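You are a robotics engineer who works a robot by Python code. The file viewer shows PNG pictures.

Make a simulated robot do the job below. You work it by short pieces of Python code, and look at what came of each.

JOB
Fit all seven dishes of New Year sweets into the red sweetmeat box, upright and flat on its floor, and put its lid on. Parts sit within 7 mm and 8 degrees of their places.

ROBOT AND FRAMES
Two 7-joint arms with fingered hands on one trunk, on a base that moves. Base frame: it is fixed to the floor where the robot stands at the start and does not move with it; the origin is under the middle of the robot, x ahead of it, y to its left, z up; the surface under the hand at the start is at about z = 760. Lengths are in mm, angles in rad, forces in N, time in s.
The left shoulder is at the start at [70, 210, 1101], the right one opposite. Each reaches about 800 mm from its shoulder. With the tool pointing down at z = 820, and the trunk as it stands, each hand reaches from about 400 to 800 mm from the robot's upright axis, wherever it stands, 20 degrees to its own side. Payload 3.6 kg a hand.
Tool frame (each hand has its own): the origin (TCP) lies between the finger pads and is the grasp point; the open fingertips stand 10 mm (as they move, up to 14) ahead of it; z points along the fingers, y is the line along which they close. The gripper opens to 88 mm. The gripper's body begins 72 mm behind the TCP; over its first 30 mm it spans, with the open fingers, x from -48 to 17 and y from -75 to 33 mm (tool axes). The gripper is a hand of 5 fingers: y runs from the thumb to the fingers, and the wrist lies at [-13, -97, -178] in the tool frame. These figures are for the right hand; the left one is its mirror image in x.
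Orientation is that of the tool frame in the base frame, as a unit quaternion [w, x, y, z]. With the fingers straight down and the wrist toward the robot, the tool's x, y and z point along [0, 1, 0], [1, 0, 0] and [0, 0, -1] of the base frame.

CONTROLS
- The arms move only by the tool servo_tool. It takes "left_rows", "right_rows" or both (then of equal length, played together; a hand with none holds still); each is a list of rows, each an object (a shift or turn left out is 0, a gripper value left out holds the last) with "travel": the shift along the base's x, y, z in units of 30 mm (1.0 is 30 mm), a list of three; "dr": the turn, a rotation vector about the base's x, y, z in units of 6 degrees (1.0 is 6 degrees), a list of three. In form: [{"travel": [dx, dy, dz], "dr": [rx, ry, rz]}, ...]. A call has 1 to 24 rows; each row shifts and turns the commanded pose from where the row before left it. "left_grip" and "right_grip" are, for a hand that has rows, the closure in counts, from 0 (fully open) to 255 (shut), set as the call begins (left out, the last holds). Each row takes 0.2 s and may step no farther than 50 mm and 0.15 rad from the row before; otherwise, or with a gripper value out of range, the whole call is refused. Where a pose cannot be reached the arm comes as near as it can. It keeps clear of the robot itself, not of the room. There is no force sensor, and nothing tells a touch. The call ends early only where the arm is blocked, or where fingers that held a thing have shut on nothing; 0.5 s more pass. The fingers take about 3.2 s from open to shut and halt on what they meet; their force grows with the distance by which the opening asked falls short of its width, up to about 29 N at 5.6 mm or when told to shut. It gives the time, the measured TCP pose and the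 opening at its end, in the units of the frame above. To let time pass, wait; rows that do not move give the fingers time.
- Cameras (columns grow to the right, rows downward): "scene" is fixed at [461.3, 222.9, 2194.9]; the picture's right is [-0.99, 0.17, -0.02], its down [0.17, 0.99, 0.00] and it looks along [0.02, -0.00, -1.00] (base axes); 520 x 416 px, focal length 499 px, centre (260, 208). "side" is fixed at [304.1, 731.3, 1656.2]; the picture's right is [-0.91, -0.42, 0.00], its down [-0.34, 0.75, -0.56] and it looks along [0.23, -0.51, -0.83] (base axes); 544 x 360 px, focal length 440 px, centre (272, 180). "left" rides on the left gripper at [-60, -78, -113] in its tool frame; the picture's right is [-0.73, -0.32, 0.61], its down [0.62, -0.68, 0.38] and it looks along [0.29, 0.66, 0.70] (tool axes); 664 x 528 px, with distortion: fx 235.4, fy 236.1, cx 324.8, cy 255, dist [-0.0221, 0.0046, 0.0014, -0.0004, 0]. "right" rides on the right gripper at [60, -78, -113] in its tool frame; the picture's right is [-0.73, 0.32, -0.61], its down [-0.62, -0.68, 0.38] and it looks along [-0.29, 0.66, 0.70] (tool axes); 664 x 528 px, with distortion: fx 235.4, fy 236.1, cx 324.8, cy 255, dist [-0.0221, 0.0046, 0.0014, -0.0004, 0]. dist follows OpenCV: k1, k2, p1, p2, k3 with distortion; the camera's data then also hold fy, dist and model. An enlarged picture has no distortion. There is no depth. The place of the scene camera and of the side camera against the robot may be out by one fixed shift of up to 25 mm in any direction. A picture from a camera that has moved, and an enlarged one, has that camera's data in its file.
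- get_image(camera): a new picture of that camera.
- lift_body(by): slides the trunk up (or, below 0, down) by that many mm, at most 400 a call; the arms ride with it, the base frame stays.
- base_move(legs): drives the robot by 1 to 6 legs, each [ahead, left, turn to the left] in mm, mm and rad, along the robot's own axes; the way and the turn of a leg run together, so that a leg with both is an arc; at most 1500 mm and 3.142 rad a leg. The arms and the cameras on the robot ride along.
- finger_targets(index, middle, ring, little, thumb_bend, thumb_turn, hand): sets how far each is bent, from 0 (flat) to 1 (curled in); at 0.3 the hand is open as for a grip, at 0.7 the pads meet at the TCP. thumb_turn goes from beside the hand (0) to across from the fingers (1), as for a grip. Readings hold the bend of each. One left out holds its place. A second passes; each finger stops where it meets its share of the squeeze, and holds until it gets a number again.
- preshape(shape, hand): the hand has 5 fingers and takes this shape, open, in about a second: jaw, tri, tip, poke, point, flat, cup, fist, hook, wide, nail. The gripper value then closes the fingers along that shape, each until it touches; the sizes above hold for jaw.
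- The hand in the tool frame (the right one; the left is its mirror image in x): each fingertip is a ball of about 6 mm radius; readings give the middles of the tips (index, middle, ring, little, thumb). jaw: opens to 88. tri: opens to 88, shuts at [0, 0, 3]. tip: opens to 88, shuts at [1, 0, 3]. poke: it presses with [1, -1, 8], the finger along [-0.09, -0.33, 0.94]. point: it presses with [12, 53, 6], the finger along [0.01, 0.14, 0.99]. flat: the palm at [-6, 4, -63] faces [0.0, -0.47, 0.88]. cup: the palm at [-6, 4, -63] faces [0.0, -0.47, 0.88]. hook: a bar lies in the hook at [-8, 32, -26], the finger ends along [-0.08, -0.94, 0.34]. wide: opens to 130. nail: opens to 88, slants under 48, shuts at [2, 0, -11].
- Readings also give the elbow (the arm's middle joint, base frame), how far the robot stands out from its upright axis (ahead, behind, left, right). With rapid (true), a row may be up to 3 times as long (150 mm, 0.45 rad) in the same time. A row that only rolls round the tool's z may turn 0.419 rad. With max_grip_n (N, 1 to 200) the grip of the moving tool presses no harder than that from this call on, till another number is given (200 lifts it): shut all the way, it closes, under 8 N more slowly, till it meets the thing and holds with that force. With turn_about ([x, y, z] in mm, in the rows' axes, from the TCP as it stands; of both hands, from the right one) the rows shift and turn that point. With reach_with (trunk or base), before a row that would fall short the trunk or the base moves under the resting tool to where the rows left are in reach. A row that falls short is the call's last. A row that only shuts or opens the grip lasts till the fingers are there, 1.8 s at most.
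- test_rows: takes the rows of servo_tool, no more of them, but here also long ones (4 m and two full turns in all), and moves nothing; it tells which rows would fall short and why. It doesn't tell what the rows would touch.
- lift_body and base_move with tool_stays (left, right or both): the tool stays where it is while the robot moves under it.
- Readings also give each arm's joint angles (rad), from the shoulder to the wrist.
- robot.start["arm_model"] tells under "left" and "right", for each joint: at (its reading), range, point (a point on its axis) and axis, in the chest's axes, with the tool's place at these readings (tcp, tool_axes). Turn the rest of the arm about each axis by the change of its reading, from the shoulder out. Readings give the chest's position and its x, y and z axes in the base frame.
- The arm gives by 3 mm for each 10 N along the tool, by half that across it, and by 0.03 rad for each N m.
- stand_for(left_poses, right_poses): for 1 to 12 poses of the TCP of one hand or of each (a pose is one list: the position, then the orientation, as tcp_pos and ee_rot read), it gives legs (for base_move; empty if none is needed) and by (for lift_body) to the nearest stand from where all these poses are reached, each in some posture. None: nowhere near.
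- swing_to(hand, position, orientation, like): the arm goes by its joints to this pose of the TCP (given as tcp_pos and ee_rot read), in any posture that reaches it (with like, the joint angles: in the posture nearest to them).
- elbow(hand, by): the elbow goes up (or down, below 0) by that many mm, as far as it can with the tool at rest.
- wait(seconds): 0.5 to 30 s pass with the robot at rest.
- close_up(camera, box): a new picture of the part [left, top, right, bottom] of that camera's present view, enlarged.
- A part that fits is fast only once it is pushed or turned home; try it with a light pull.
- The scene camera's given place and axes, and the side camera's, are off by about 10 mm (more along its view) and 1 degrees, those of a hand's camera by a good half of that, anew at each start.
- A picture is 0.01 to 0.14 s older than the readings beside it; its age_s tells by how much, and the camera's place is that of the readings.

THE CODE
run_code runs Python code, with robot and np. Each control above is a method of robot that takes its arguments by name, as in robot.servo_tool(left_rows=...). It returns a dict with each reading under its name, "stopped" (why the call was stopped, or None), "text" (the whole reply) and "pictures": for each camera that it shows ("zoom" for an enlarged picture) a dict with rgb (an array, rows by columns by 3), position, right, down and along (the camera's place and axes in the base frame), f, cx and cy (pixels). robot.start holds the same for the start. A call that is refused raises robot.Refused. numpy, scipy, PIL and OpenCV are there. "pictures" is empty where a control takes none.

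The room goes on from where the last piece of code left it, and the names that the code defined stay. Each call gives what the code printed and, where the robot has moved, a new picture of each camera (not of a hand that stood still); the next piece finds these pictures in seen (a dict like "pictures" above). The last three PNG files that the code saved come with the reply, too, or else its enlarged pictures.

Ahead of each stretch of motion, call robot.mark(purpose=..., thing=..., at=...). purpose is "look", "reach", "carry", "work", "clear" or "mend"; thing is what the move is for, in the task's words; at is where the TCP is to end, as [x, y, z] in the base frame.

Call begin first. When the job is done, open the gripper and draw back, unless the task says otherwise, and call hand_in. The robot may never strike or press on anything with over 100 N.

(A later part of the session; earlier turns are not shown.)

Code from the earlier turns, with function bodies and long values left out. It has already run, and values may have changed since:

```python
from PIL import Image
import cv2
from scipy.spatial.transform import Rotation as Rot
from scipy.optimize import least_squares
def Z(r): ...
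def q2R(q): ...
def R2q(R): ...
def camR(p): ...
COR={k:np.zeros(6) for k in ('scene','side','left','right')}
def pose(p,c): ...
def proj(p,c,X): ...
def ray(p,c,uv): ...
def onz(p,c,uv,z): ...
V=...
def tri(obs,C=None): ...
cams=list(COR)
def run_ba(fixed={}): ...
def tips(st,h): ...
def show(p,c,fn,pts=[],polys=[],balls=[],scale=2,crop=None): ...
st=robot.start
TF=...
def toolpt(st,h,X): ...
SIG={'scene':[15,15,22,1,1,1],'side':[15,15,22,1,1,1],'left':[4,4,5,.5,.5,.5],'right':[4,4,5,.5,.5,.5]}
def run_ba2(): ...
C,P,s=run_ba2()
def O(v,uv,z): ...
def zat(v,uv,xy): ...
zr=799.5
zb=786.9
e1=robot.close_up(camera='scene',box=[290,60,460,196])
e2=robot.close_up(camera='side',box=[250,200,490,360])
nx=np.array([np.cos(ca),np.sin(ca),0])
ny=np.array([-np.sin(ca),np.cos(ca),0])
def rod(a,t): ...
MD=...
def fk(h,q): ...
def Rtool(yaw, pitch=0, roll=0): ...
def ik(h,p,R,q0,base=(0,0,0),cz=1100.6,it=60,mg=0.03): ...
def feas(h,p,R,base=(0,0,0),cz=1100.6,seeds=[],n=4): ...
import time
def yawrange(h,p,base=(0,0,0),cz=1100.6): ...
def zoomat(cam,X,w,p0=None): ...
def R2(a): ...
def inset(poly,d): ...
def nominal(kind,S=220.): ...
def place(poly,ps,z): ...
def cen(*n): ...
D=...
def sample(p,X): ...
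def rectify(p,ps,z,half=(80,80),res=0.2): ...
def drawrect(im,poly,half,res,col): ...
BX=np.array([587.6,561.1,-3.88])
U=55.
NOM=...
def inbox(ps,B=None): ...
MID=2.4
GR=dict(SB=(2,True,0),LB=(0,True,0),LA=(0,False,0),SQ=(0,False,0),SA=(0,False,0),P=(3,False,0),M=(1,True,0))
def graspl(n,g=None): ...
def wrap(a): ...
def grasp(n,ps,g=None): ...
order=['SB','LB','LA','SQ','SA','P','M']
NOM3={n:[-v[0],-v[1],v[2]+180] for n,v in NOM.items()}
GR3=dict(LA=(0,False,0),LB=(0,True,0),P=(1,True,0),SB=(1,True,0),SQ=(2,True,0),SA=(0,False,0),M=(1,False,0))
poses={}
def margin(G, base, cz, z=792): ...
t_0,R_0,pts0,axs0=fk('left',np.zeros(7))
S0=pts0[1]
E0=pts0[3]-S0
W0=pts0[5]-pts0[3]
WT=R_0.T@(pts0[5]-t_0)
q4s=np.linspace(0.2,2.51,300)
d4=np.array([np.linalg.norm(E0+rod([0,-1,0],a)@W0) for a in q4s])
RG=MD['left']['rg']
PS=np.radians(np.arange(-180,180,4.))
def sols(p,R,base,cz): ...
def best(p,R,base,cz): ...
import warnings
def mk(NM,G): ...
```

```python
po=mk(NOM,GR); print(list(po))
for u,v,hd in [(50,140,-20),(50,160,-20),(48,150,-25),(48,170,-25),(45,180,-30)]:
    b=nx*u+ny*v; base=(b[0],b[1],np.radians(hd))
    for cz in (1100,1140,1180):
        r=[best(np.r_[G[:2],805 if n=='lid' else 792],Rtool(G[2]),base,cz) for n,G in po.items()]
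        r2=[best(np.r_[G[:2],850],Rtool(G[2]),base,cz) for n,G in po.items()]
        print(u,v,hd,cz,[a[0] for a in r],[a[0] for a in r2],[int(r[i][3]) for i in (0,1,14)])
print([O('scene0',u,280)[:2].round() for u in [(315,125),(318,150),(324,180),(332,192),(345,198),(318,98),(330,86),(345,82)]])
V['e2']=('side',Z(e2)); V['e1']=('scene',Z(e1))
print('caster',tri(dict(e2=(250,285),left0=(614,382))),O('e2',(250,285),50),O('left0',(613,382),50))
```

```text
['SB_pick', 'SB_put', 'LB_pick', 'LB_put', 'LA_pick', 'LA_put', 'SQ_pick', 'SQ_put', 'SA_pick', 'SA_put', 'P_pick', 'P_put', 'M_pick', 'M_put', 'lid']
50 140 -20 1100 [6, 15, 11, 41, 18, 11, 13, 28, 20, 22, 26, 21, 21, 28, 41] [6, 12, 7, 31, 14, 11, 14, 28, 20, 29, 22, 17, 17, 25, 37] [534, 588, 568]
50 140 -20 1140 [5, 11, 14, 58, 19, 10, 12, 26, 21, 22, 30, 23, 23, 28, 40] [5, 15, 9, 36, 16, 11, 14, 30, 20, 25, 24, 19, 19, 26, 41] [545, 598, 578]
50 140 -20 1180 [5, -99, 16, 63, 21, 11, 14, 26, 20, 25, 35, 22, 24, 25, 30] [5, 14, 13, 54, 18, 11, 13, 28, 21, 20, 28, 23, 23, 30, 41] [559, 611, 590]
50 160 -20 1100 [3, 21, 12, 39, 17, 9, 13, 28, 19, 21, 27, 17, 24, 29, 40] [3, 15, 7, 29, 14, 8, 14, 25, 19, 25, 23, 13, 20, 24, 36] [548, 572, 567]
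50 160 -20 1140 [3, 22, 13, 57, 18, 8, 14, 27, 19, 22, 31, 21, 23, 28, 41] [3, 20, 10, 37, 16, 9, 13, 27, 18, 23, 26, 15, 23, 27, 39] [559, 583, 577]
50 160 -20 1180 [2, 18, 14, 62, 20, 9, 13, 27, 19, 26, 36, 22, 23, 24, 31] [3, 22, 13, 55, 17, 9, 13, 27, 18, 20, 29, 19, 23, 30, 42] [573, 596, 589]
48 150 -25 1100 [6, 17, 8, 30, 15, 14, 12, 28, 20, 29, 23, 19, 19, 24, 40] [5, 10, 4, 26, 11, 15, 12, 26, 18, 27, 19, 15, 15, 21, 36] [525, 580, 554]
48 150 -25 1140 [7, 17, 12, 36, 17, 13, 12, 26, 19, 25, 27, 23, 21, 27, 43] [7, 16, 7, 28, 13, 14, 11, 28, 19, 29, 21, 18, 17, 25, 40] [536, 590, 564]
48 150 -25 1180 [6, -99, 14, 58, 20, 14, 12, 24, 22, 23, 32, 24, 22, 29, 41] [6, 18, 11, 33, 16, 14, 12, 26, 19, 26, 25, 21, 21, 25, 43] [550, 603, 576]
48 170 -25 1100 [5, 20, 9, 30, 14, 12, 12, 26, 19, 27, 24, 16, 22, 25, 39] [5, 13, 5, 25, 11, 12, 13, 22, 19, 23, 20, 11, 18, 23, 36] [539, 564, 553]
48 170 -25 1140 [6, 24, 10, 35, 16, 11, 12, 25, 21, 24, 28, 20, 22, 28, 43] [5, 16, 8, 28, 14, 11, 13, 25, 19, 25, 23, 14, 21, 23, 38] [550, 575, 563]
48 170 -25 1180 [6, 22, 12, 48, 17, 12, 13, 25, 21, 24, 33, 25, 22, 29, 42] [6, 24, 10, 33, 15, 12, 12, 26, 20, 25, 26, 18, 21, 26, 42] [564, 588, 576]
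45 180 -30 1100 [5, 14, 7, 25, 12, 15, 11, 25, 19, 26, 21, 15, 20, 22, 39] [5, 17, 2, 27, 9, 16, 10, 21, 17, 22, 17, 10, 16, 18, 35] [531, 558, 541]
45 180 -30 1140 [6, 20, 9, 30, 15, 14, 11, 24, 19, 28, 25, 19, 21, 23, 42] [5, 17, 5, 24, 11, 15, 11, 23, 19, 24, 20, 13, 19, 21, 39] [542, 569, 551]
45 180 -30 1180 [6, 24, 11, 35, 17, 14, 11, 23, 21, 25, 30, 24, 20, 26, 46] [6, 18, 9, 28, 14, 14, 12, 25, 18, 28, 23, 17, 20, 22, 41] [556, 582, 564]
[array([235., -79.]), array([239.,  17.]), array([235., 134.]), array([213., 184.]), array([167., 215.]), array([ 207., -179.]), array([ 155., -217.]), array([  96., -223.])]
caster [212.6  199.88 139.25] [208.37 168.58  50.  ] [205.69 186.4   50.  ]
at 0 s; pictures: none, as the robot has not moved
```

```python
b=nx*50+ny*158; th=np.radians(-24)
al=R2(12)@(b[:2]-[1.5,1.5])/(np.sin(th/2)/(th/2))
at=np.r_[b[:2]+R2(-24)@[365,432],1090]
robot.mark(purpose='reach',thing='dishes of sweets',at=at.round().tolist())
r=robot.base_move(legs=[[float(al[0]),float(al[1]),float(th)]]); print(r['text'])
if not r['stopped']:
    r=robot.lift_body(by=45); print(r['text'])
cur=r
```

```text
time: 2.0
left_tcp_pos: [582.5, 396.4, 1045.8]
left_ee_rot: [0.0, 0.837, 0.548, -0.002]
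left_finger_gap: 87.7
left_shape: jaw
left_bend: [0.3, 0.3, 0.3, 0.3, 0.3, 0.97]
left_fingertips: [[-5.1, 48.8, 2.5], [9.8, 50.7, 2.8], [22.8, 49.9, -0.2], [36.7, 47.5, -15.7], [0.0, -49.6, 0.6]]
left_joint angles: [0.702, 2.232, -0.628, 2.175, 1.953, -0.806, 0.209]
left_elbow: [237.3, 578.0, 1248.3]
right_tcp_pos: [587.4, -90.2, 964.7]
right_ee_rot: [0.0, 0.837, 0.547, -0.003]
right_finger_gap: 87.7
right_shape: jaw
right_bend: [0.3, 0.3, 0.3, 0.3, 0.3, 0.97]
right_fingertips: [[4.4, 49.4, 2.0], [-9.1, 50.1, 3.2], [-23.2, 49.9, 0.0], [-36.0, 47.5, -15.9], [0.3, -50.2, 1.2]]
right_joint angles: [1.707, 0.384, -1.609, 1.695, 1.068, -1.414, 1.36]
right_elbow: [287.0, -272.7, 1138.9]
trunk travel left (down, up): [-636.0, 304.0]
robot x, y, heading: [74.4, 148.4, -0.413]
stands out: [629.0, 267.0, 534.0, 355.0]
chest position: [76.9, 146.9, 1100.7]
chest axes: [[0.9165, -0.4001, -0.0024], [0.4001, 0.9165, -0.002], [0.003, 0.0009, 1.0]]
time: 3.2
left_tcp_pos: [581.0, 396.0, 1092.3]
left_ee_rot: [-0.001, 0.837, 0.548, -0.001]
left_finger_gap: 87.7
left_shape: jaw
left_bend: [0.3, 0.3, 0.3, 0.3, 0.3, 0.97]
left_fingertips: [[-5.1, 48.8, 2.5], [9.8, 50.7, 2.8], [22.8, 49.9, -0.2], [36.7, 47.5, -15.7], [0.0, -49.6, 0.6]]
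left_joint angles: [0.702, 2.231, -0.628, 2.176, 1.948, -0.806, 0.213]
left_elbow: [234.5, 581.2, 1296.0]
right_tcp_pos: [588.4, -90.9, 1008.0]
right_ee_rot: [0.0, 0.837, 0.547, -0.003]
right_finger_gap: 87.7
right_shape: jaw
right_bend: [0.3, 0.3, 0.3, 0.3, 0.3, 0.97]
right_fingertips: [[4.4, 49.4, 2.0], [-9.1, 50.1, 3.2], [-23.2, 49.9, 0.0], [-36.0, 47.5, -15.9], [0.3, -50.2, 1.2]]
right_joint angles: [1.705, 0.386, -1.611, 1.696, 1.066, -1.412, 1.361]
right_elbow: [286.3, -272.8, 1180.6]
trunk travel left (down, up): [-681.0, 259.0]
robot x, y, heading: [74.4, 148.4, -0.413]
stands out: [629.0, 267.0, 534.0, 356.0]
chest position: [75.8, 147.4, 1146.3]
chest axes: [[0.9165, -0.4001, -0.0022], [0.4001, 0.9165, -0.0013], [0.0026, 0.0003, 1.0]]
at 3 s; pictures: scene, right, left, side
```

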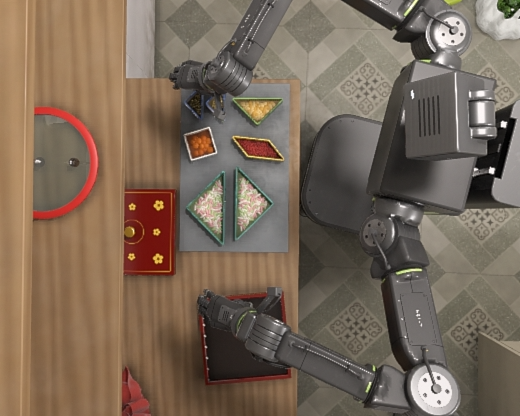

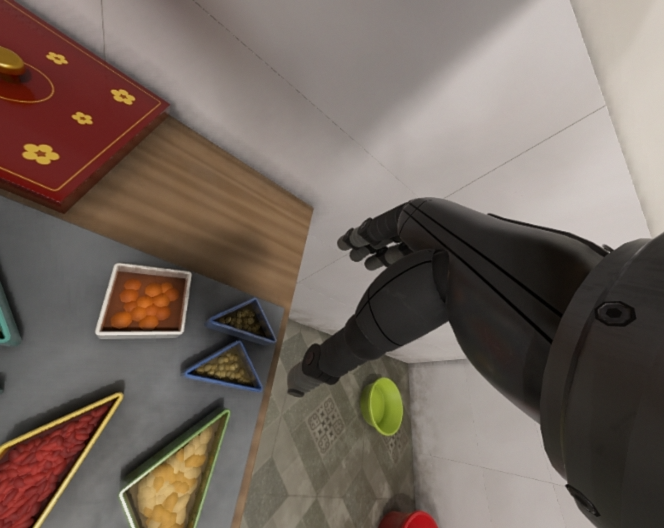

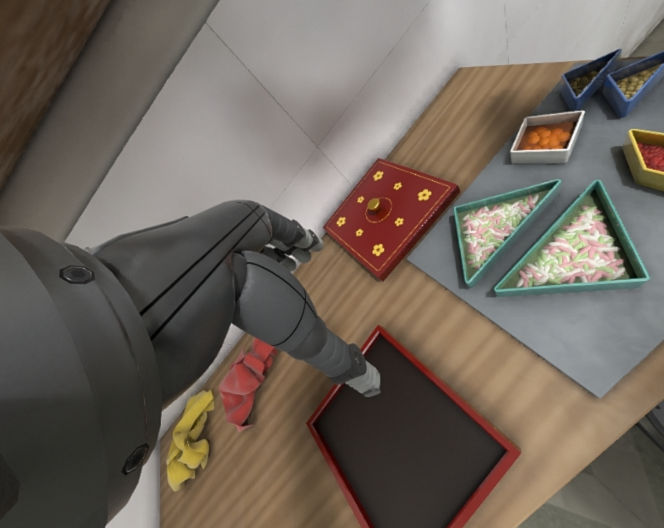

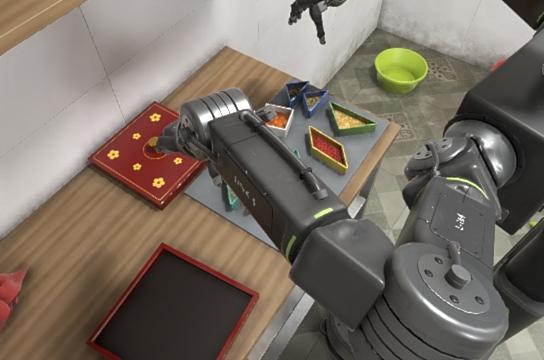

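```python
from scipy.ndimage import gaussian_filter1d
FEAT=dict(LA=[-.8,.5,.5],LB=[-.8,.5,.5],SA=[-.8,0,1],SB=[-.8,0,1],P=[0,1,-.7],M=[-.55,1,-.3],SQ=[0,0,.6],B=[1,-1,0],LID=[1,-1,0])
def huetest(n,c):
    r,g,b=c.T+1.0
    if n[0]=='L' and n!='LID': return (g>1.12*r)&(b>1.05*r)
    if n in('SA','SB'): return (b>1.25*r)&(b>1.08*g)
    if n=='P': return (g>1.3*b)&(r>0.95*g)&(g>0.65*r)
    if n=='M': return (g>1.08*r)&(g>1.25*b)
    if n=='SQ': return (b>110)&(abs(r-g)<30)&(abs(r-b)<45)
    return (r>1.8*g)&(r>1.8*b)
def T3(ps,z): return np.r_[ps[:2],z],rod([0,0,1],np.radians(ps[2]))
def lines(n,mid=None):
    pl=nominal('B') if n in('B','LID') else inset(nominal(D[n][0]),MID if mid is None else mid)
    pl=np.c_[pl,np.full(len(pl),0 if n in('B','LID') else -1.4)]
    return pl,np.roll(pl,-1,0)
RS=1.7
def pcor(p): return COR[p['cam']]+p.get('dc',0)
def samp(p,X):
    sh=X.shape; uv=proj(p,pcor(p),X.reshape(-1,3))-0.5; m=uv.reshape(-1,sh[-2],2).astype(np.float32)
    if 'f32' not in p: p['f32']=p['rgb'].astype(np.float32)
    return cv2.remap(p['f32'],m[...,0],m[...,1],cv2.INTER_LINEAR,borderMode=cv2.BORDER_CONSTANT,borderValue=(np.nan,)*3).reshape(sh)
def measure(p,n,T,win=3.,step=5.,skip=()):
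    A,B=lines(n); t,Rc=pose(p,pcor(p)); out=[]; box=n in('B','LID'); ridge=(p['cam']=='scene') and not box
    for i in range(len(A)):
        if i in skip: continue
        a=T[1]@A[i]+T[0]; b=T[1]@B[i]+T[0]; L=np.linalg.norm(b-a); e=(b-a)/L; nrm=np.cross(e,T[1][:,2])
        s=np.arange(8,L-7,step*(2 if L>150 else 1)); X=a+s[:,None]*e
        ok=(X-t)@Rc[:,2]>20
        if not ok.any(): continue
        X=X[ok]; w=np.cross(e,X[0]-t); w/=np.linalg.norm(w); sg=1 if (w@(nrm if box or ridge else T[1][:,2]))>0 else -1; w*=sg
        r0=0 if box or ridge else RS; o=np.arange(-win-3,win+3.01,0.1)+r0
        G=X[:,None,None,:]+np.linspace(-2,2,5)[None,:,None,None]*e+o[None,None,:,None]*w
        col=samp(p,G).mean(1); f=col@FEAT[n]; g=gaussian_filter1d(f,2.5,axis=1,order=1)*10
        sc=(np.sqrt(np.clip(np.roll(g,16,1),0,None)*np.clip(-np.roll(g,-16,1),0,None)) if ridge else -g)
        for k in range(len(X)):
            if np.isnan(f[k]).any(): continue
            hv=huetest(n,col[k]); hv=hv if ridge else np.roll(hv,9)
            ss=np.where(hv,sc[k],0)[30:-30]; j=np.argmax(ss)
            if ss[j]<7 or j in(0,len(ss)-1): continue
            uv=proj(p,pcor(p),X[k]+o[30+j]*w)[0]; out.append([i,uv[0],uv[1],sg,0 if r0==0 else 1])
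    out=np.array(out).reshape(-1,5)
    d=(ray(p,pcor(p),out[:,1:3])[1]@Rc) if len(out) else np.zeros((0,3))
    return dict(p=p,n=n,i=out[:,0].astype(int),uv=out[:,1:3],sg=out[:,3],r=out[:,4],d=d)
def resid(m,T,c=None,mid=None,rs=None,tR=None):
    if not len(m['i']): return np.zeros(0)
    A,B=lines(m['n'],mid); t,Rc=tR or pose(m['p'],pcor(m['p']) if c is None else c)
    a=A[m['i']]@T[1].T+T[0]; e=(B-A)[m['i']]@T[1].T; w=np.cross(e,m['d']@Rc.T); w/=np.linalg.norm(w,axis=1)[:,None]
    return m['sg']*np.sum(w*(t-a),1)-m['r']*(RS if rs is None else rs)
def fit(n,pics,T,free=(0,1,5),wins=(5,2.5,1.5),skip=(),prior=None):
    free=list(free)
    for win in wins:
        ms=[measure(p,n,T,win,skip=skip) for p in pics]
        def mkT(x):
            v=np.zeros(6); v[free]=x; return T[0]+v[:3],Rot.from_rotvec(np.radians(v[3:])).as_matrix()@T[1]
        s=least_squares(lambda x:np.r_[np.concatenate([resid(m,mkT(x)) for m in ms]),0.02*x],np.zeros(len(free)),loss='cauchy',f_scale=max(0.3,win/5))
        T=mkT(s.x)
    info=[(m['p']['cam'],np.bincount(m['i'],minlength=3).tolist(),round(float(np.median(np.abs(resid(m,T)))),2)) for m in ms if len(m['i'])]
    return T,info,ms
def ps_of(T): return np.r_[T[0][:2],np.degrees(np.arctan2(T[1][1,0]-T[1][0,1],T[1][0,0]+T[1][1,1]))]
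def zoomon(cam,pts,p0,pad=12):
    H,W=p0['rgb'].shape[:2]; t,Rc=pose(p0,COR[cam]); pts=np.array(pts); pts=pts[(pts-t)@Rc[:,2]>0.35*np.linalg.norm(pts-t,axis=1)]
    if len(pts)<2: return None
    u=proj(p0,COR[cam],pts); lo=np.clip(u.min(0)-pad,0,[W,H]); hi=np.clip(u.max(0)+pad,0,[W,H])
    if (hi-lo).min()<8: return None
    w=int(min(W,max(hi[0]-lo[0],(hi[1]-lo[1])*W/H,W/6+1))); h=min(H,int(round(w*H/W))); c=(lo+hi)/2
    l=int(np.clip(c[0]-w/2,0,W-w)); t=int(np.clip(c[1]-h/2,0,H-h))
    if w>0.8*W: p=dict(p0)
    else: p=dict(Z(robot.close_up(camera=cam,box=[l,t,l+w,t+h])))
    p['cam']=cam; return p
def wpts(n,T):
    A,B=lines(n); return np.concatenate([A,(A+B)/2])@T[1].T+T[0]
def snap(n,T,cams_,pp):
    return [p for p in (zoomon(c,wpts(n,T),pp[c],pad=5 if c in('scene','side') else 14) for c in cams_) if p is not None]
TT={n:T3(D[n][1],zr) for n in D}; TT['B']=T3(BX,zb)
SHOTS=[]  # (shot id, object, picture)
def addv(v,ns,sid):
    p=dict(V[v][1]); p['cam']=V[v][0]
    for n in ns: SHOTS.append((sid,n,p))
addv('z1',['SQ','P'],None);addv('z2',['LA','LB'],None);addv('z3',['B'],None);addv('s2',['LA','LB'],None)
addv('r2',['SQ','SA','SB'],'r0');addv('r3',['P','M'],'r0');addv('r4',['LA','LB'],'r0');addv('l1',['B'],'l0');addv('l2',['LA','LB'],'l0');addv('l3',['SQ','P'],'l0')
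for n in TT:
    for c in cams:
        if (c,n) in [('scene','B'),('scene','SA'),('scene','SB'),('side','LA'),('side','LB'),('right','B'),('right','LA'),('right','LB')]: continue
        for p in snap(n,TT[n],[c],seen): SHOTS.append((c[0]+'1' if c in('left','right') else None,n,p))
for n in TT:
    for sid,nn,p in SHOTS:
        if nn==n:
            T,info,ms=fit(n,[p],TT[n]); print(n,sid,ps_of(T),info)
Image.fromarray(np.zeros((8,8,3),np.uint8)).save('a.png')
```

```text
LA None [620.05 184.38  -9.71] [('scene', [20, 27, 27], 0.16)]
LA None [620.   183.86  -9.82] [('side', [20, 27, 27], 0.11)]
LA r0 [620.52 184.78  -9.78] [('right', [18, 27, 26], 0.08)]
LA l0 [620.31 183.91  -9.89] [('left', [20, 27, 27], 0.09)]
LA None [620.11 184.35  -9.74] [('scene', [20, 27, 27], 0.13)]
LA l1 [620.57 185.13  -9.97] [('left', [20, 27, 27], 0.1)]
LB None [516.18 189.43 170.05] [('scene', [20, 27, 27], 0.16)]
LB None [516.39 188.35 170.01] [('side', [20, 27, 27], 0.09)]
LB r0 [516.72 188.53 170.  ] [('right', [14, 0, 14], 0.01)]
LB l0 [516.89 188.83 170.  ] [('left', [20, 27, 27], 0.08)]
LB None [516.34 189.5  170.01] [('scene', [20, 27, 27], 0.15)]
LB l1 [517.28 189.96 169.96] [('left', [20, 27, 27], 0.1)]
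M r0 [448.08 -72.84  80.12] [('right', [15, 18, 7], 0.09)]
M None [447.71 -72.44  80.38] [('scene', [26, 18, 18], 0.32)]
M None [447.85 -72.32  80.25] [('side', [26, 18, 18], 0.09)]
M r1 [447.31 -71.57  80.24] [('right', [17, 12, 3], 0.04)]
SA r0 [ 615.47 -113.15  -10.55] [('right', [7, 2, 11], 0.06)]
SA None [ 614.89 -113.17  -10.35] [('side', [17, 11, 11], 0.08)]
SA l1 [ 615.3  -110.91  -10.36] [('left', [17, 11, 11], 0.1)]
SA r1 [ 614.44 -112.37  -10.3 ] [('right', [17, 11, 11], 0.1)]
SB r0 [ 555.22 -100.44   -9.74] [('right', [16, 5, 10], 0.09)]
SB None [ 554.95 -100.16   -9.8 ] [('side', [17, 11, 11], 0.1)]
SB l1 [555.61 -98.04  -9.65] [('left', [11, 9, 11], 0.12)]
SB r1 [554.3  -99.57  -9.87] [('right', [17, 11, 11], 0.16)]
SQ None [622.41   3.69   7.43] [('scene', [12, 12, 12, 12], 0.25)]
SQ r0 [622.64   3.73   7.43] [('right', [12, 12, 12, 12], 0.3)]
SQ l0 [622.69   3.69   7.22] [('left', [12, 12, 12, 12], 0.01)]
SQ None [622.44   3.52   7.52] [('scene', [12, 12, 12, 12], 0.29)]
SQ None [622.09   3.23   7.31] [('side', [12, 12, 2, 9], 0.02)]
SQ l1 [622.83   5.05   7.23] [('left', [12, 12, 12, 12], 0.05)]
SQ r1 [621.52   4.32   7.38] [('right', [12, 12, 12, 12], 0.22)]
P None [463.98  42.16 -15.33] [('scene', [12, 11, 12, 18], 0.24)]
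P r0 [464.98  41.72 -15.72] [('right', [7, 18, 12, 13], 0.13)]
P l0 [465.12  42.15 -15.66] [('left', [0, 5, 12, 11], 0.0)]
P None [464.25  41.89 -15.51] [('scene', [12, 18, 12, 18], 0.2)]
P None [464.09  41.54 -15.47] [('side', [12, 18, 12, 18], 0.1)]
P l1 [465.25  43.42 -15.69] [('left', [0, 4, 12, 1], 0.0)]
P r1 [463.94  42.62 -15.67] [('right', [0, 16, 12], 0.0)]
B None [587.87 561.56  -3.93] [('scene', [23, 23, 23, 23], 0.18)]
B l0 [588.2  560.79  -3.96] [('left', [12, 23, 9], 0.02)]
B None [588.01 561.29  -3.96] [('side', [13, 23, 23, 5], 0.1)]
B l1 [589.34 561.79  -4.02] [('left', [10, 23, 15, 16], 0.09)]
at 3 s; pictures: a.png
```

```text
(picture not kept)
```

```python
STATE={n:(n,TT[n],'B' if n=='B' else 'mat') for n in TT}   # key -> (object, pose, level)
LEV=dict(mat=zr,B=zb)
SH=[(sid,n,p) for sid,n,p in SHOTS]
DC={}
def gba(verbose=True):
    global MID,RS
    MS=[]
    for sid,key,p in SH:
        if ('m',key) not in p: p[('m',key)]=fit(STATE[key][0],[p],STATE[key][1],wins=(4,2,1.5),skip=p.get('skip',()))[2][0]
        MS.append((sid,key,p[('m',key)]))
    keys=list(STATE); sids=sorted({s for s,_,_ in SH if s}); lv=list(LEV); tn=list(TF)
    parts=[np.concatenate([COR[k] for k in cams]),np.concatenate([DC.get(s,np.zeros(6)) for s in sids]),np.concatenate([ps_of(STATE[k][1]) for k in keys]),[LEV[l] for l in lv],[MID,RS],np.concatenate([P[n] for n in tn])]
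    ix=np.cumsum([len(a) for a in parts])[:-1]
    def un(x):
        a=np.split(x,ix); return dict(zip(cams,a[0].reshape(-1,6))),dict(zip(sids,a[1].reshape(-1,6))),dict(zip(keys,a[2].reshape(-1,3))),dict(zip(lv,a[3])),a[4],dict(zip(tn,a[5].reshape(-1,3)))
    def f(x):
        C,dc,ps,L,(mid,rs),PT=un(x); Ts={k:T3(ps[k],L[STATE[k][2]]) for k in keys}; r=[]
        for sid,key,m in MS:
            e=resid(m,Ts[key],C[m['p']['cam']]+(dc[sid] if sid else 0),mid,rs)
            r.append(np.sign(e)*np.sqrt(np.log1p((e/0.4)**2))*0.4/0.25/np.sqrt(6))
        for n in tn:
            for v,(h,uv) in TF[n][1].items():
                X=toolpt(st,h,PT[n])
                if v=='h1': X=X+camR(st['pictures']['right'])@dc['r0'][:3]
                r.append((proj(V[v][1],C[V[v][0]],X)[0]-uv)/2.0)
            if TF[n][0]: r.append((PT[n]-TF[n][0])/[0.8,1.0,1.5])
        for k in cams: r.append(C[k]/SIG[k])
        for s in sids: r.append(dc[s]/[.8,.8,.8,.15,.15,.15])
        return np.concatenate(r)
    s=least_squares(f,np.concatenate(parts),max_nfev=15)
    C,dc,ps,L,(MID,RS),PT=un(s.x); COR.update(C); DC.update(dc); LEV.update(L); P.update(PT)
    for k in keys: STATE[k]=(STATE[k][0],T3(ps[k],L[STATE[k][2]]),STATE[k][2])
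    if verbose:
        for d in (C,dc,ps): 
            for k in d: print(k,d[k])
        print(L,MID,RS,np.sqrt(np.mean(s.fun**2)))
t0=time.time(); gba(); print(time.time()-t0)
for n in D: D[n][1]=ps_of(STATE[n][1])
BX=ps_of(STATE['B'][1]); zr=LEV['mat']; zb=LEV['B']
base=(76,147.4,-0.412); cz=1146
po=mk(NOM,GR)
for n,G in po.items(): print(n,G,best(np.r_[G[:2],800],Rtool(G[2]),base,cz))
def row(p0,R0,p1,R1): return dict(travel=((np.array(p1)-p0)/30).tolist(),dr=(np.degrees(Rot.from_matrix(R1@R0.T).as_rotvec())/6).tolist())
def now(h='left'): return np.array(cur[h+'_tcp_pos']),q2R(cur[h+'_ee_rot'])
G=po['SB_pick']; pR=np.r_[np.array(base[:2])+R2(-23.6)@[400,-400],1040]
pl,Rl=now(); pr,Rr=now('right')
t=robot.test_rows(left_rows=[row(pl,Rl,pl,Rl),row(pl,Rl,np.r_[G[:2],860],Rtool(G[2])),dict(travel=[0,0,-68/30])],right_rows=[row(pr,Rr,pR,Rtool(-24)),{},{}])
print(t['text'])
```

```text
scene [ 4.14 -2.79 11.02  0.4  -0.07 -0.49]
side [-0.38  7.05  9.93  0.81  0.16  0.12]
left [-6.97  0.69 -1.06  0.24  0.15  0.02]
right [-2.88  0.29 -1.79 -0.14 -0.18  0.51]
l0 [-0.36 -0.08  0.2   0.01  0.07  0.05]
l1 [ 0.59  0.05 -0.77  0.05  0.   -0.03]
r0 [-0.25 -0.07  0.64 -0.05 -0.05  0.02]
r1 [ 0.24 -0.33 -0.1   0.05  0.    0.03]
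LA [620.22 184.11  -9.83]
LB [517.25 189.03 169.98]
M [448.68 -71.51  80.16]
SA [ 615.62 -112.71  -10.35]
SB [555.71 -99.72  -9.84]
SQ [622.82   3.81   7.24]
P [465.05  42.3  -15.58]
B [588.93 560.68  -3.95]
{'mat': np.float64(800.0010559272654), 'B': np.float64(785.9385453045194)} 2.2550018459866257 1.767353468002209 0.18742767294565307
15.406704187393188
SB_pick [575.06 -86.09  35.16] (6, array([ 1.67, -0.29, -2.45,  1.07,  1.64, -1.28,  2.38]), array([ 445.21,   99.64, 1151.69]), np.float64(544.3983010512193))
SB_put [665.66 630.49 -48.95] (21, array([ 1.23,  1.43, -2.08,  0.68, -0.12,  1.04,  1.37]), array([ 397.18,  562.35, 1109.71]), np.float64(583.508616412365))
LB_pick [551.14 183.04 -10.02] (12, array([ 1.62,  0.97, -2.3 ,  2.27,  0.41, -1.2 ,  1.96]), array([ 493.83,  455.91, 1135.79]), np.float64(306.8752234761184))
LB_put [696.42 553.26  -3.95] (37, array([-0.49,  1.2 ,  0.36,  1.43,  1.2 , -0.73,  0.11]), array([ 315.77,  586.56, 1043.67]), np.float64(489.91153112801504))
LA_pick [586.32 189.98  -9.83] (17, array([ 1.58,  1.03, -2.21,  2.16,  0.46, -1.11,  1.83]), array([ 486.36,  468.71, 1130.02]), np.float64(332.7115237249883))
LA_put [581.52 453.19  86.05] (11, array([ 1.76, -0.16,  2.36,  1.95, -1.98, -0.19,  0.64]), array([ 488.8 ,  162.51, 1183.4 ]), np.float64(382.96002953220375))
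SQ_pick [586.47  -0.81   7.24] (12, array([ 1.7 ,  0.19, -2.31,  1.67,  1.01, -1.2 ,  2.29]), array([ 515.53,  221.11, 1166.88]), np.float64(444.26035046729555))
SQ_put [565.09 591.49  41.05] (25, array([ 1.49,  0.22,  2.09,  1.95, -0.57, -0.96, -1.49]), array([ 525.41,  277.94, 1106.91]), np.float64(384.77076907038077))
SA_pick [ 599.8  -109.83  -10.35] (21, array([ 1.59,  0.  , -2.2 ,  1.29,  1.02, -1.04,  1.87]), array([ 493.26,  166.56, 1134.67]), np.float64(513.0849463773677))
SA_put [536.31 564.31  -3.95] (23, array([2.52, 0.97, 2.15, 1.93, 2.03, 0.68, 0.26]), array([ 422.42,  515.21, 1261.79]), np.float64(387.5586077160779))
P_pick [ 471.84   66.62 -105.58] (28, array([ 0.86,  0.88, -1.29,  2.02,  1.31, -0.9 , -0.44]), array([ 464.9 ,  443.89, 1011.13]), np.float64(368.28937779590797))
P_put [479.55 540.66  -3.95] (21, array([2.5 , 0.95, 2.07, 2.13, 2.12, 0.86, 0.1 ]), array([ 425.17,  511.51, 1263.42]), np.float64(341.01767735731846))
M_pick [428.87 -43.37 -54.84] (22, array([ 1.56,  0.3 , -2.16,  2.07,  0.5 , -1.02,  1.71]), array([ 523.4 ,  252.05, 1127.27]), np.float64(356.040427951951))
M_put [486.49 641.26  -3.95] (29, array([2.44, 1.04, 1.96, 1.78, 1.8 , 0.9 , 0.48]), array([ 418.68,  530.22, 1238.37]), np.float64(422.63670425312023))
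lid [854. 215. -10.] (44, array([ 1.34,  0.68, -1.77,  0.85,  1.25, -0.63,  0.67]), array([ 517.54,  369.12, 1082.22]), np.float64(568.8640927691439))
left hand would fall short: row 2, 3 (row 2: joint 2, 6 at its end (1 is at the shoulder); short by 206.0 mm and 0.384 rad; another posture of the arm reaches the last pose; with reach_with the robot looks for a place from which the rows are in reach)
left fingertips at the last pose, as now bent (base frame): [[617.0, -62.0, 791.0], [609.0, -50.0, 790.0], [601.0, -38.0, 793.0], [592.0, -29.0, 809.0], [533.0, -115.0, 792.0]]
right fingertips at the last pose, as now bent (base frame): [[326.0, -394.0, 1039.0], [322.0, -407.0, 1038.0], [316.0, -420.0, 1041.0], [309.0, -431.0, 1057.0], [234.0, -358.0, 1040.0]]
at 3 s; pictures: scene, side
```

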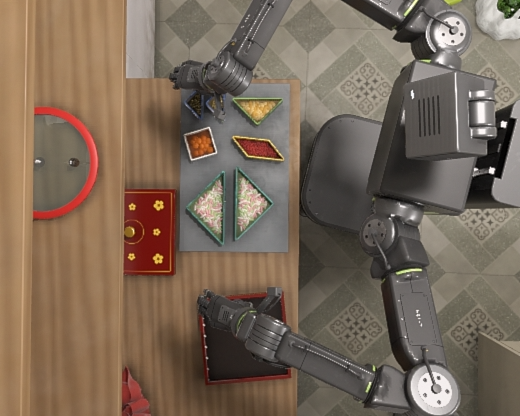

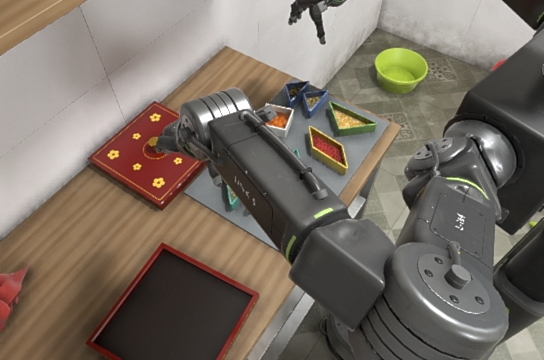

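```python
def bestb(p,R,base,cz):
    Q,el,d=sols(p,R,base,cz)
    if Q is None: return -99,None,None,d
    m=np.minimum(Q-RG[:,0],RG[:,1]-Q).min(1); m[el[:,2]<900]=-1.5; m[Q[:,2]>0.8]=-1.5; m[Q[:,5]>0]=-1.5; i=np.argmax(m); return int(np.degrees(m[i])),Q[i],el[i].round(),int(d)
for n,G in po.items(): print(n,G,bestb(np.r_[G[:2],800],Rtool(G[2]),base,cz))
print(list(po))
for c in (1000,1050,1100,1146,1200,1250,1300,1350): print(c,[bestb(np.r_[G[:2],800],Rtool(G[2]),base,c)[0] for G in po.values()])
for nm,pt in dict(right=(581,453),near=(480,568),left=(596,668),far=(696,553),mid=(589,561)).items():
    for c in (1050,1146,1250):
        print(nm,c,[(y,bestb(np.r_[pt,800],Rtool(y),base,c)[0]) for y in (-139,-94,-49,-4,41,86,131)])
```

```text
SB_pick [575.06 -86.09  35.16] (6, array([ 1.67, -0.29, -2.45,  1.07,  1.64, -1.28,  2.38]), array([ 445.,  100., 1152.]), 544)
SB_put [665.66 630.49 -48.95] (17, array([ 0.23,  1.39, -0.63,  0.68,  2.48, -1.11, -1.6 ]), array([ 378.,  569., 1082.]), 583)
LB_pick [551.14 183.04 -10.02] (12, array([ 1.62,  0.97, -2.3 ,  2.27,  0.41, -1.2 ,  1.96]), array([ 494.,  456., 1136.]), 306)
LB_put [696.42 553.26  -3.95] (37, array([-0.49,  1.2 ,  0.36,  1.43,  1.2 , -0.73,  0.11]), array([ 316.,  587., 1044.]), 489)
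LA_pick [586.32 189.98  -9.83] (17, array([ 1.58,  1.03, -2.21,  2.16,  0.46, -1.11,  1.83]), array([ 486.,  469., 1130.]), 332)
LA_put [581.52 453.19  86.05] (-5, array([ 2.  ,  1.3 , -2.66,  1.95,  1.06, -1.47,  2.7 ]), array([ 428.,  540., 1162.]), 382)
SQ_pick [586.47  -0.81   7.24] (12, array([ 1.7 ,  0.19, -2.31,  1.67,  1.01, -1.2 ,  2.29]), array([ 516.,  221., 1167.]), 444)
SQ_put [565.09 591.49  41.05] (13, array([-0.87,  0.83,  0.76,  1.95,  0.5 , -1.18,  1.1 ]), array([ 197.,  585., 1007.]), 384)
SA_pick [ 599.8  -109.83  -10.35] (21, array([ 1.59,  0.  , -2.2 ,  1.29,  1.02, -1.04,  1.87]), array([ 493.,  167., 1135.]), 513)
SA_put [536.31 564.31  -3.95] (-85, array([ 1.92,  0.67,  2.22,  1.93, -0.98, -1.14, -2.54]), array([ 506.,  414., 1207.]), 387)
P_pick [ 471.84   66.62 -105.58] (28, array([ 0.86,  0.88, -1.29,  2.02,  1.31, -0.9 , -0.44]), array([ 465.,  444., 1011.]), 368)
P_put [479.55 540.66  -3.95] (-85, array([ 1.91,  0.68,  2.21,  2.13, -0.92, -1.27, -2.72]), array([ 505.,  419., 1204.]), 341)
M_pick [428.87 -43.37 -54.84] (22, array([ 1.56,  0.3 , -2.16,  2.07,  0.5 , -1.02,  1.71]), array([ 523.,  252., 1127.]), 356)
M_put [486.49 641.26  -3.95] (-85, array([ 1.79,  0.85,  2.12,  1.78, -1.07, -1.31, -2.48]), array([ 489.,  464., 1171.]), 422)
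lid [854. 215. -10.] (44, array([ 1.34,  0.68, -1.77,  0.85,  1.25, -0.63,  0.67]), array([ 518.,  369., 1082.]), 568)
['SB_pick', 'SB_put', 'LB_pick', 'LB_put', 'LA_pick', 'LA_put', 'SQ_pick', 'SQ_put', 'SA_pick', 'SA_put', 'P_pick', 'P_put', 'M_pick', 'M_put', 'lid']
1000 [5, 0, 3, 10, 9, -30, 12, -85, 19, -85, 18, -85, 15, -85, 32]
1050 [6, 12, 5, 25, 11, -20, 13, -85, 20, -85, 20, -85, 17, -85, 37]
1100 [5, 17, 9, 31, 15, -13, 12, -85, 19, -85, 23, -85, 20, -85, 40]
1146 [6, 17, 12, 37, 17, -5, 12, 13, 21, -85, 28, -85, 22, -85, 44]
1200 [5, -99, 14, 61, 19, 2, 13, 19, 21, 20, 35, 7, 23, -85, 33]
1250 [5, -99, 17, 63, 22, 8, 14, 26, 21, 30, 43, 23, 25, 14, -99]
1300 [-99, -99, 23, 50, 26, 10, 16, 42, 17, 34, 51, 30, 29, 26, -99]
1350 [-99, -99, 31, 28, 33, 13, 21, 45, -99, 41, 54, 34, 35, 36, -99]
right 1050 [(-139, -12), (-94, 0), (-49, -85), (-4, -85), (41, -10), (86, -20), (131, -17)]
right 1146 [(-139, 1), (-94, 18), (-49, 22), (-4, 22), (41, 5), (86, -5), (131, -4)]
right 1250 [(-139, 10), (-94, 26), (-49, 33), (-4, 39), (41, 19), (86, 7), (131, -2)]
near 1050 [(-139, -85), (-94, -85), (-49, -85), (-4, -85), (41, -85), (86, -85), (131, -53)]
near 1146 [(-139, -11), (-94, -85), (-49, -85), (-4, -85), (41, -85), (86, -10), (131, -18)]
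near 1250 [(-139, 10), (-94, 14), (-49, 19), (-4, 20), (41, 22), (86, 7), (131, 0)]
left 1050 [(-139, -99), (-94, -99), (-49, -85), (-4, -85), (41, -85), (86, -20), (131, -24)]
left 1146 [(-139, -99), (-94, -99), (-49, 16), (-4, -85), (41, 17), (86, 4), (131, 0)]
left 1250 [(-139, -99), (-94, -99), (-49, -99), (-4, 37), (41, 33), (86, 28), (131, 14)]
far 1050 [(-139, -99), (-94, -99), (-49, 20), (-4, 25), (41, 11), (86, -3), (131, -10)]
far 1146 [(-139, -99), (-94, -99), (-49, 28), (-4, 37), (41, 29), (86, 8), (131, -1)]
far 1250 [(-139, -99), (-94, -99), (-49, 23), (-4, 63), (41, 41), (86, 20), (131, -99)]
mid 1050 [(-139, -18), (-94, -14), (-49, -85), (-4, -85), (41, -85), (86, -24), (131, -25)]
mid 1146 [(-139, -6), (-94, 8), (-49, 19), (-4, -85), (41, 13), (86, -4), (131, -5)]
mid 1250 [(-139, -99), (-94, 7), (-49, 32), (-4, 34), (41, 36), (86, 17), (131, 9)]
at 3 s; pictures: none, as the robot has not moved
```

```python
from scipy.interpolate import CubicSpline
from scipy.spatial.transform import Slerp
def mkrows(p0,R0,wps,dmax=42.,amax=0.135):
    rows=[];p=np.array(p0,float);R=R0
    for w in wps:
        p1=np.array(w[0],float);R1=w[1]; dm=w[2] if len(w)>2 else dmax
        rv=Rot.from_matrix(R1@R.T).as_rotvec(); n=max(1,int(np.ceil(max(np.linalg.norm(p1-p)/dm,np.linalg.norm(rv)/amax)-1e-6)))
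        rows+=[dict(travel=((p1-p)/30/n).tolist(),dr=(np.degrees(rv)/6/n).tolist()) for _ in range(n)]; p=p1;R=R1
    return rows
def ypr(R):
    e=Rot.from_matrix(R@Rtool(0).T).as_euler('ZYX',degrees=True); return np.array([e[0],-e[1],e[2]])
def rep(h='left'):
    p,R=now(h); print('t',cur['time'],'stopped',cur['stopped'],'tcp',p,'ypr',ypr(R),'gap',cur[h+'_finger_gap'],'\n q',cur[h+'_joint angles'],'elbow',cur[h+'_elbow'],'chest',cur['chest position'],'\n tips',cur[h+'_fingertips'],cur[h+'_bend'])
pR=np.array([400,-400,1030.]); pr,Rr=now('right')
rows=mkrows(pr,Rr,[(pR,Rtool(-42))])
t=robot.test_rows(right_rows=rows); print(t['text'],t.keys())
if 'short' not in t['text'].split('\n')[0] or 'no row' in t['text']:
    robot.mark(purpose='clear',thing='dishes of sweets',at=pR.tolist())
    cur=robot.servo_tool(right_rows=rows); rep('right'); rep()
G=po['SB_pick']; qg=bestb(np.r_[G[:2],880],Rtool(G[2]),base,cz)[1]; print(qg)
for s in np.linspace(0,1,9):
    q=np.array(cur['left_joint angles'])*(1-s)+qg*s; t_,R_,pts,_=fk('left',q); Rb=rod([0,0,1],base[2]); o=np.array([base[0],base[1],cz])
    print((Rb@t_+o).round(),ypr(Rb@R_).round(),(Rb@pts[3]+o).round(),(Rb@pts[5]+o).round())
```

```text
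every row is in reach
right fingertips at the last pose, as now bent (base frame): [[437.0, -428.0, 1029.0], [429.0, -439.0, 1028.0], [419.0, -449.0, 1031.0], [409.0, -458.0, 1047.0], [360.0, -366.0, 1030.0]] dict_keys(['stopped', 'text', 'every row is in reach', 'right fingertips at the last pose, as now bent (base frame)', 'pictures'])
t 6.3 stopped None tcp [ 399.6 -397.8 1034.1] ypr [-41.95   0.09   0.21] gap 87.7 
 q [2.133, 1.304, -2.002, 1.965, 1.203, -1.255, 1.03] elbow [24.8, -377.7, 1192.8] chest [74.2, 145.8, 1145.7] 
 tips [[4.4, 49.4, 2.0], [-9.1, 50.1, 3.2], [-23.2, 49.9, 0.0], [-36.0, 47.5, -15.9], [0.3, -50.2, 1.2]] [0.3, 0.3, 0.3, 0.3, 0.3, 0.97]
t 6.3 stopped None tcp [ 580.6  396.1 1092. ] ypr [-23.57  -0.16  -0.03] gap 87.7 
 q [0.702, 2.229, -0.628, 2.173, 1.95, -0.808, 0.209] elbow [235.0, 579.4, 1295.5] chest [74.2, 145.8, 1145.7] 
 tips [[-5.1, 48.8, 2.5], [9.8, 50.7, 2.8], [22.8, 49.9, -0.2], [36.7, 47.5, -15.7], [0.0, -49.6, 0.6]] [0.3, 0.3, 0.3, 0.3, 0.3, 0.97]
[ 1.91 -0.27 -2.44  1.21  1.8  -1.29  2.33]
[ 579.  397. 1095.] [-24.   0.   0.] [ 236.  581. 1295.] [ 495.  447. 1273.]
[ 600.  358. 1030.] [-14.  -7. -23.] [ 294.  603. 1216.] [ 547.  456. 1200.]
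[610. 281. 971.] [-13. -22. -39.] [ 364.  585. 1150.] [ 597.  410. 1127.]
[601. 184. 925.] [-15. -38. -47.] [ 433.  533. 1109.] [ 630.  319. 1074.]
[573.  91. 891.] [-13. -51. -41.] [ 490.  454. 1097.] [ 637.  207. 1044.]
[540.  19. 863.] [  5. -56. -19.] [ 524.  362. 1112.] [ 617.   96. 1034.]
[524. -26. 842.] [ 25. -46.   4.] [ 527.  267. 1146.] [ 579.    1. 1035.]
[539. -55. 842.] [ 32. -25.   8.] [ 497.  179. 1187.] [ 535.  -73. 1044.]
[577. -86. 881.] [35.  0. -0.] [ 439.  107. 1222.] [ 490. -131. 1059.]
at 6 s; pictures: scene, right, side
```

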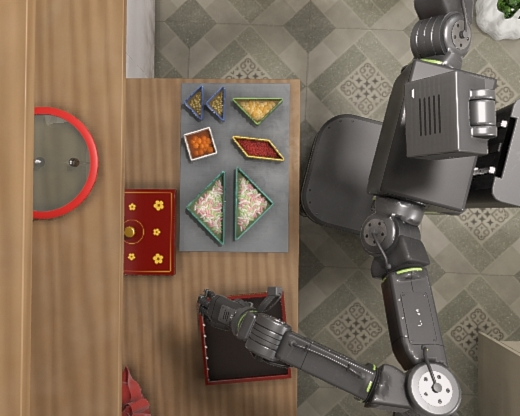

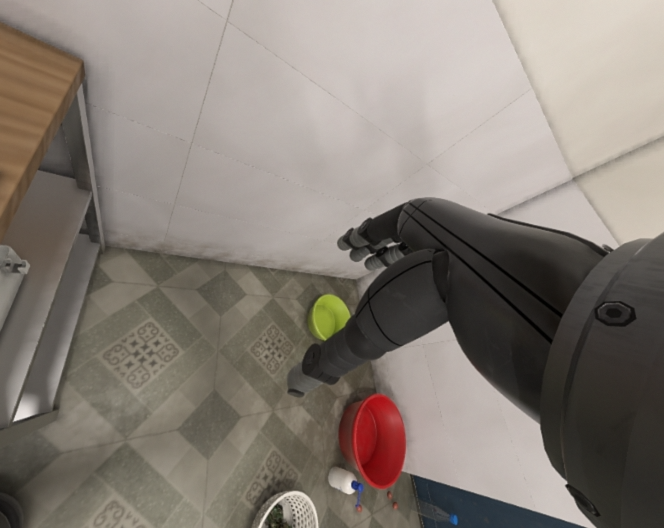

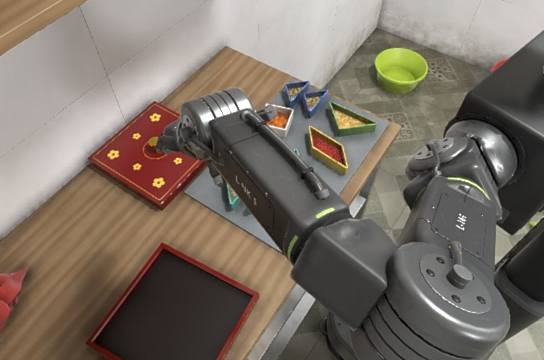

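```python
for n in ('SA','SB'):
    for p in snap(n,STATE[n][1],['scene'],seen):
        SH.append((None,n,p)); T,info,_=fit(n,[p],STATE[n][1]); print(n,ps_of(T),info,D[n][1])
def testw(wps,h='left',start=None):
    p,R=start or now(h); rows=[]
    for w in wps: rows.append(row(p,R,w[0],w[1])); p,R=np.array(w[0],float),w[1]
    return robot.test_rows(**{h+'_rows':rows})['text'].split('\n')[0]
def W(x,y,z,yaw,*a): return (np.array([x,y,z],float),Rtool(yaw))+a
G=po['SB_pick'];H=po['SB_put']
tail=[W(*G[:2],850,G[2]),W(*G[:2],793,G[2]),W(*G[:2],850,G[2]),W(*H[:2],850,H[2]),W(*H[:2],795,H[2])]
for via in ([W(580,380,880,-24),W(570,150,870,-10)],[W(600,300,900,-24)],[W(600,200,920,-30)],[W(620,250,900,-45),W(580,0,880,-20)]):
    print(testw(via+tail))
```

```text
SA [ 615.61 -112.51  -10.32] [('scene', [17, 12, 12], 0.09)] [ 615.62 -112.71  -10.35]
SB [555.76 -99.69  -9.92] [('scene', [17, 12, 12], 0.1)] [555.71 -99.72  -9.84]
every row is in reach
every row is in reach
every row is in reach
every row is in reach
at 6 s; pictures: scene, side, 078_zoom.png, 079_zoom.png
```

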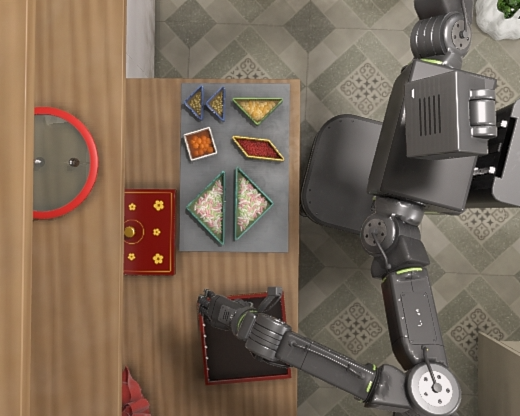

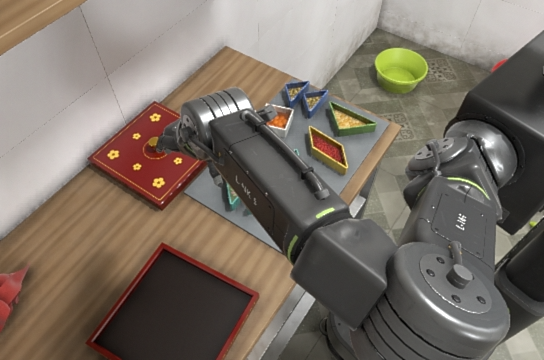

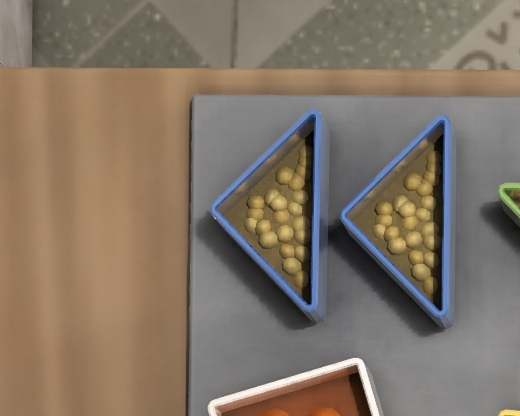

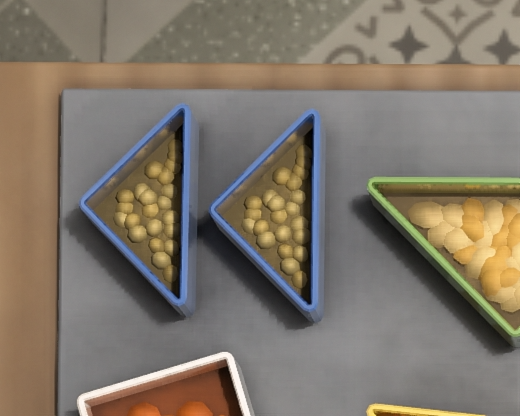

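```python
CMD=[np.array([581.0,396.1,1092.1]),now()[1]]
def go(wps,grip=None,hold=0,**kw):
    global cur,CMD
    rows=mkrows(CMD[0],CMD[1],wps)+[{} for _ in range(hold)]
    for k in range(0,len(rows),24):
        a=dict(left_rows=rows[k:k+24],**kw)
        if grip is not None: a['left_grip']=grip
        cur=robot.servo_tool(**a)
        if cur['stopped']: print(cur['text']); CMD=list(now()); rep(); return False
    if wps: CMD=[np.array(wps[-1][0],float),wps[-1][1]]
    rep(); p,R=now(); print(' err',p-CMD[0],np.degrees(Rot.from_matrix(R@CMD[1].T).as_rotvec()))
    extra=[l for l in cur['text'].split('\n') if not l.startswith(('left_','right_','time','trunk','robot x','stands','chest'))]
    if extra: print(extra)
    return True
robot.mark(purpose='reach',thing='small blue triangle dish',at=[float(G[0]),float(G[1]),794])
cur=robot.preshape(shape='tri',hand='left'); rep()
go([W(600,200,920,-20),W(585,0,865,18),W(*G[:2],838,G[2])],grip=200) if 'every' in testw([W(600,200,920,-20),W(585,0,865,18)]+tail) else print('not in reach')
```

```text
t 7.2 stopped None tcp [ 580.6  396.  1092.1] ypr [-23.57  -0.16  -0.03] gap 86.2 
 q [0.702, 2.229, -0.628, 2.173, 1.95, -0.808, 0.209] elbow [235.0, 579.4, 1295.5] chest [74.2, 145.8, 1145.7] 
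 tips [[-7.3, 49.4, 1.7], [7.1, 50.3, 2.2], [21.1, -6.7, -42.2], [31.1, -8.0, -47.8], [0.0, -49.6, 0.6]] [0.31, 0.3, 0.92, 0.93, 0.3, 0.97]
t 12.4 stopped None tcp [575.2 -87.1 838.4] ypr [35.08  0.1   0.05] gap 19.5 
 q [1.719, -0.192, -2.285, 1.182, 1.536, -1.408, 2.395] elbow [462.8, 119.4, 1170.2] chest [75.9, 143.1, 1145.1] 
 tips [[-7.5, 14.8, 2.7], [7.0, 16.8, 3.0], [20.9, -6.0, -46.6], [29.9, -7.6, -52.1], [0.4, -16.6, 2.3]] [0.61, 0.61, 0.95, 0.96, 0.61, 1.0]
 err [ 0.14 -1.01  0.4 ] [ 0.1  -0.05 -0.08]
["left joints allow a turn about the tool's z of: [1.745, -0.349]"]
at 12 s; pictures: scene, left, side
```

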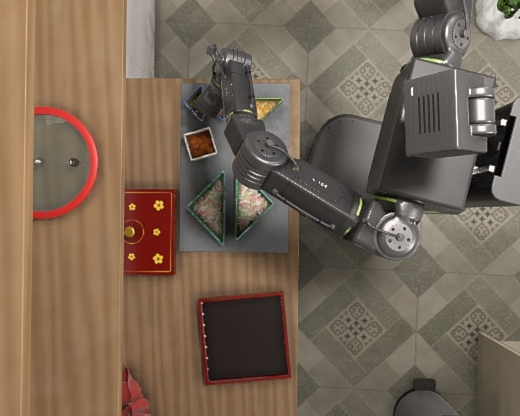

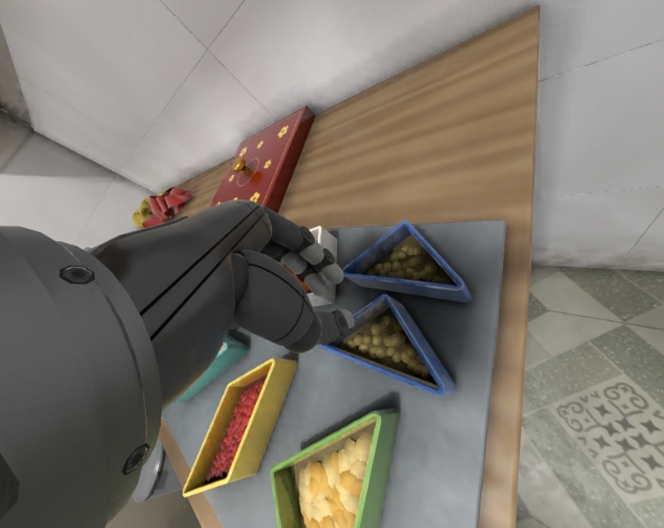

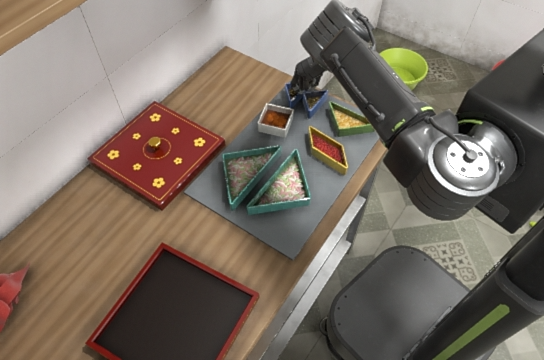

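```python
def addshots(sid,keys,cam='left',pp=None):
    for k in keys:
        n,T,_=STATE[k]
        for p in snap(n,T,[cam],pp or seen):
            T2,info,_=fit(n,[p],T,free=(0,1,2,5)); print(k,cam,T2[0]-T[0],round(ps_of(T2)[2]-ps_of(T)[2],2),info)
            SH.append((sid,k,p))
addshots('l2',['SA','SB','M','P'])
gba()
def outline(n,T,h=30.):
    if n in('B','LID'): pl=nominal('B'); h=24
    else: pl=inset(nominal(D[n][0]),0.7)
    return [np.c_[pl,np.full(len(pl),z)]@T[1].T+T[0] for z in (0,-h)]
def look(cam,objs,fn,pad=14,scale=2,pp=None):
    pts=np.concatenate([np.concatenate(outline(n,T)) for n,T in objs[:1]]+[tips(cur,'left')[[0,1,4]]])
    p=zoomon(cam,pts,(pp or seen)[cam],pad)
    return show(p,COR[cam],fn,polys=[o for n,T in objs for o in outline(n,T)],balls=tips(cur,'left')[[0,1,4]],scale=scale)
_=look('left',[('SB',STATE['SB'][1]),('SA',STATE['SA'][1])],'a.png',30); _=look('side',[('SB',STATE['SB'][1])],'b.png')
```

```text
SA left [0.53 4.34 0.87] -0.06 [('left', [17, 12, 12], 0.0)]
SB left [0.2  4.21 0.82] -0.01 [('left', [17, 12, 5], 0.04)]
M left [0.2  3.73 1.55] 0.1 [('left', [10, 18, 4], 0.0)]
P left [-0.3   4.97  0.85] 0.04 [('left', [12, 18, 12, 18], 0.0)]
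scene [ 7.09 -4.97 11.36  0.29 -0.16 -0.55]
side [1.31 6.37 8.89 0.76 0.1  0.08]
left [-6.63  0.7  -2.41  0.21  0.12 -0.01]
right [-3.14  0.38 -3.09 -0.12 -0.2   0.5 ]
l0 [-0.87  0.22  0.15 -0.01  0.03  0.03]
l1 [ 0.21  0.3  -0.99  0.02 -0.01 -0.02]
l2 [ 1.44  0.33 -0.2  -0.05  0.09 -0.01]
r0 [-0.19 -0.46  0.58 -0.01 -0.08  0.02]
r1 [ 0.27 -0.4  -0.2   0.07 -0.03  0.02]
LA [619.22 185.02  -9.78]
LB [516.38 189.79 170.04]
M [448.17 -70.37  80.22]
SA [ 614.89 -111.23  -10.29]
SB [555.06 -98.39  -9.81]
SQ [621.98   4.98   7.29]
P [464.39  43.25 -15.52]
B [587.67 561.28  -3.88]
{'mat': np.float64(801.4368784721693), 'B': np.float64(787.2306867919706)} 2.3129265284067007 1.7504132115963988 0.19674650189499646
at 12 s; pictures: a.png, b.png
```

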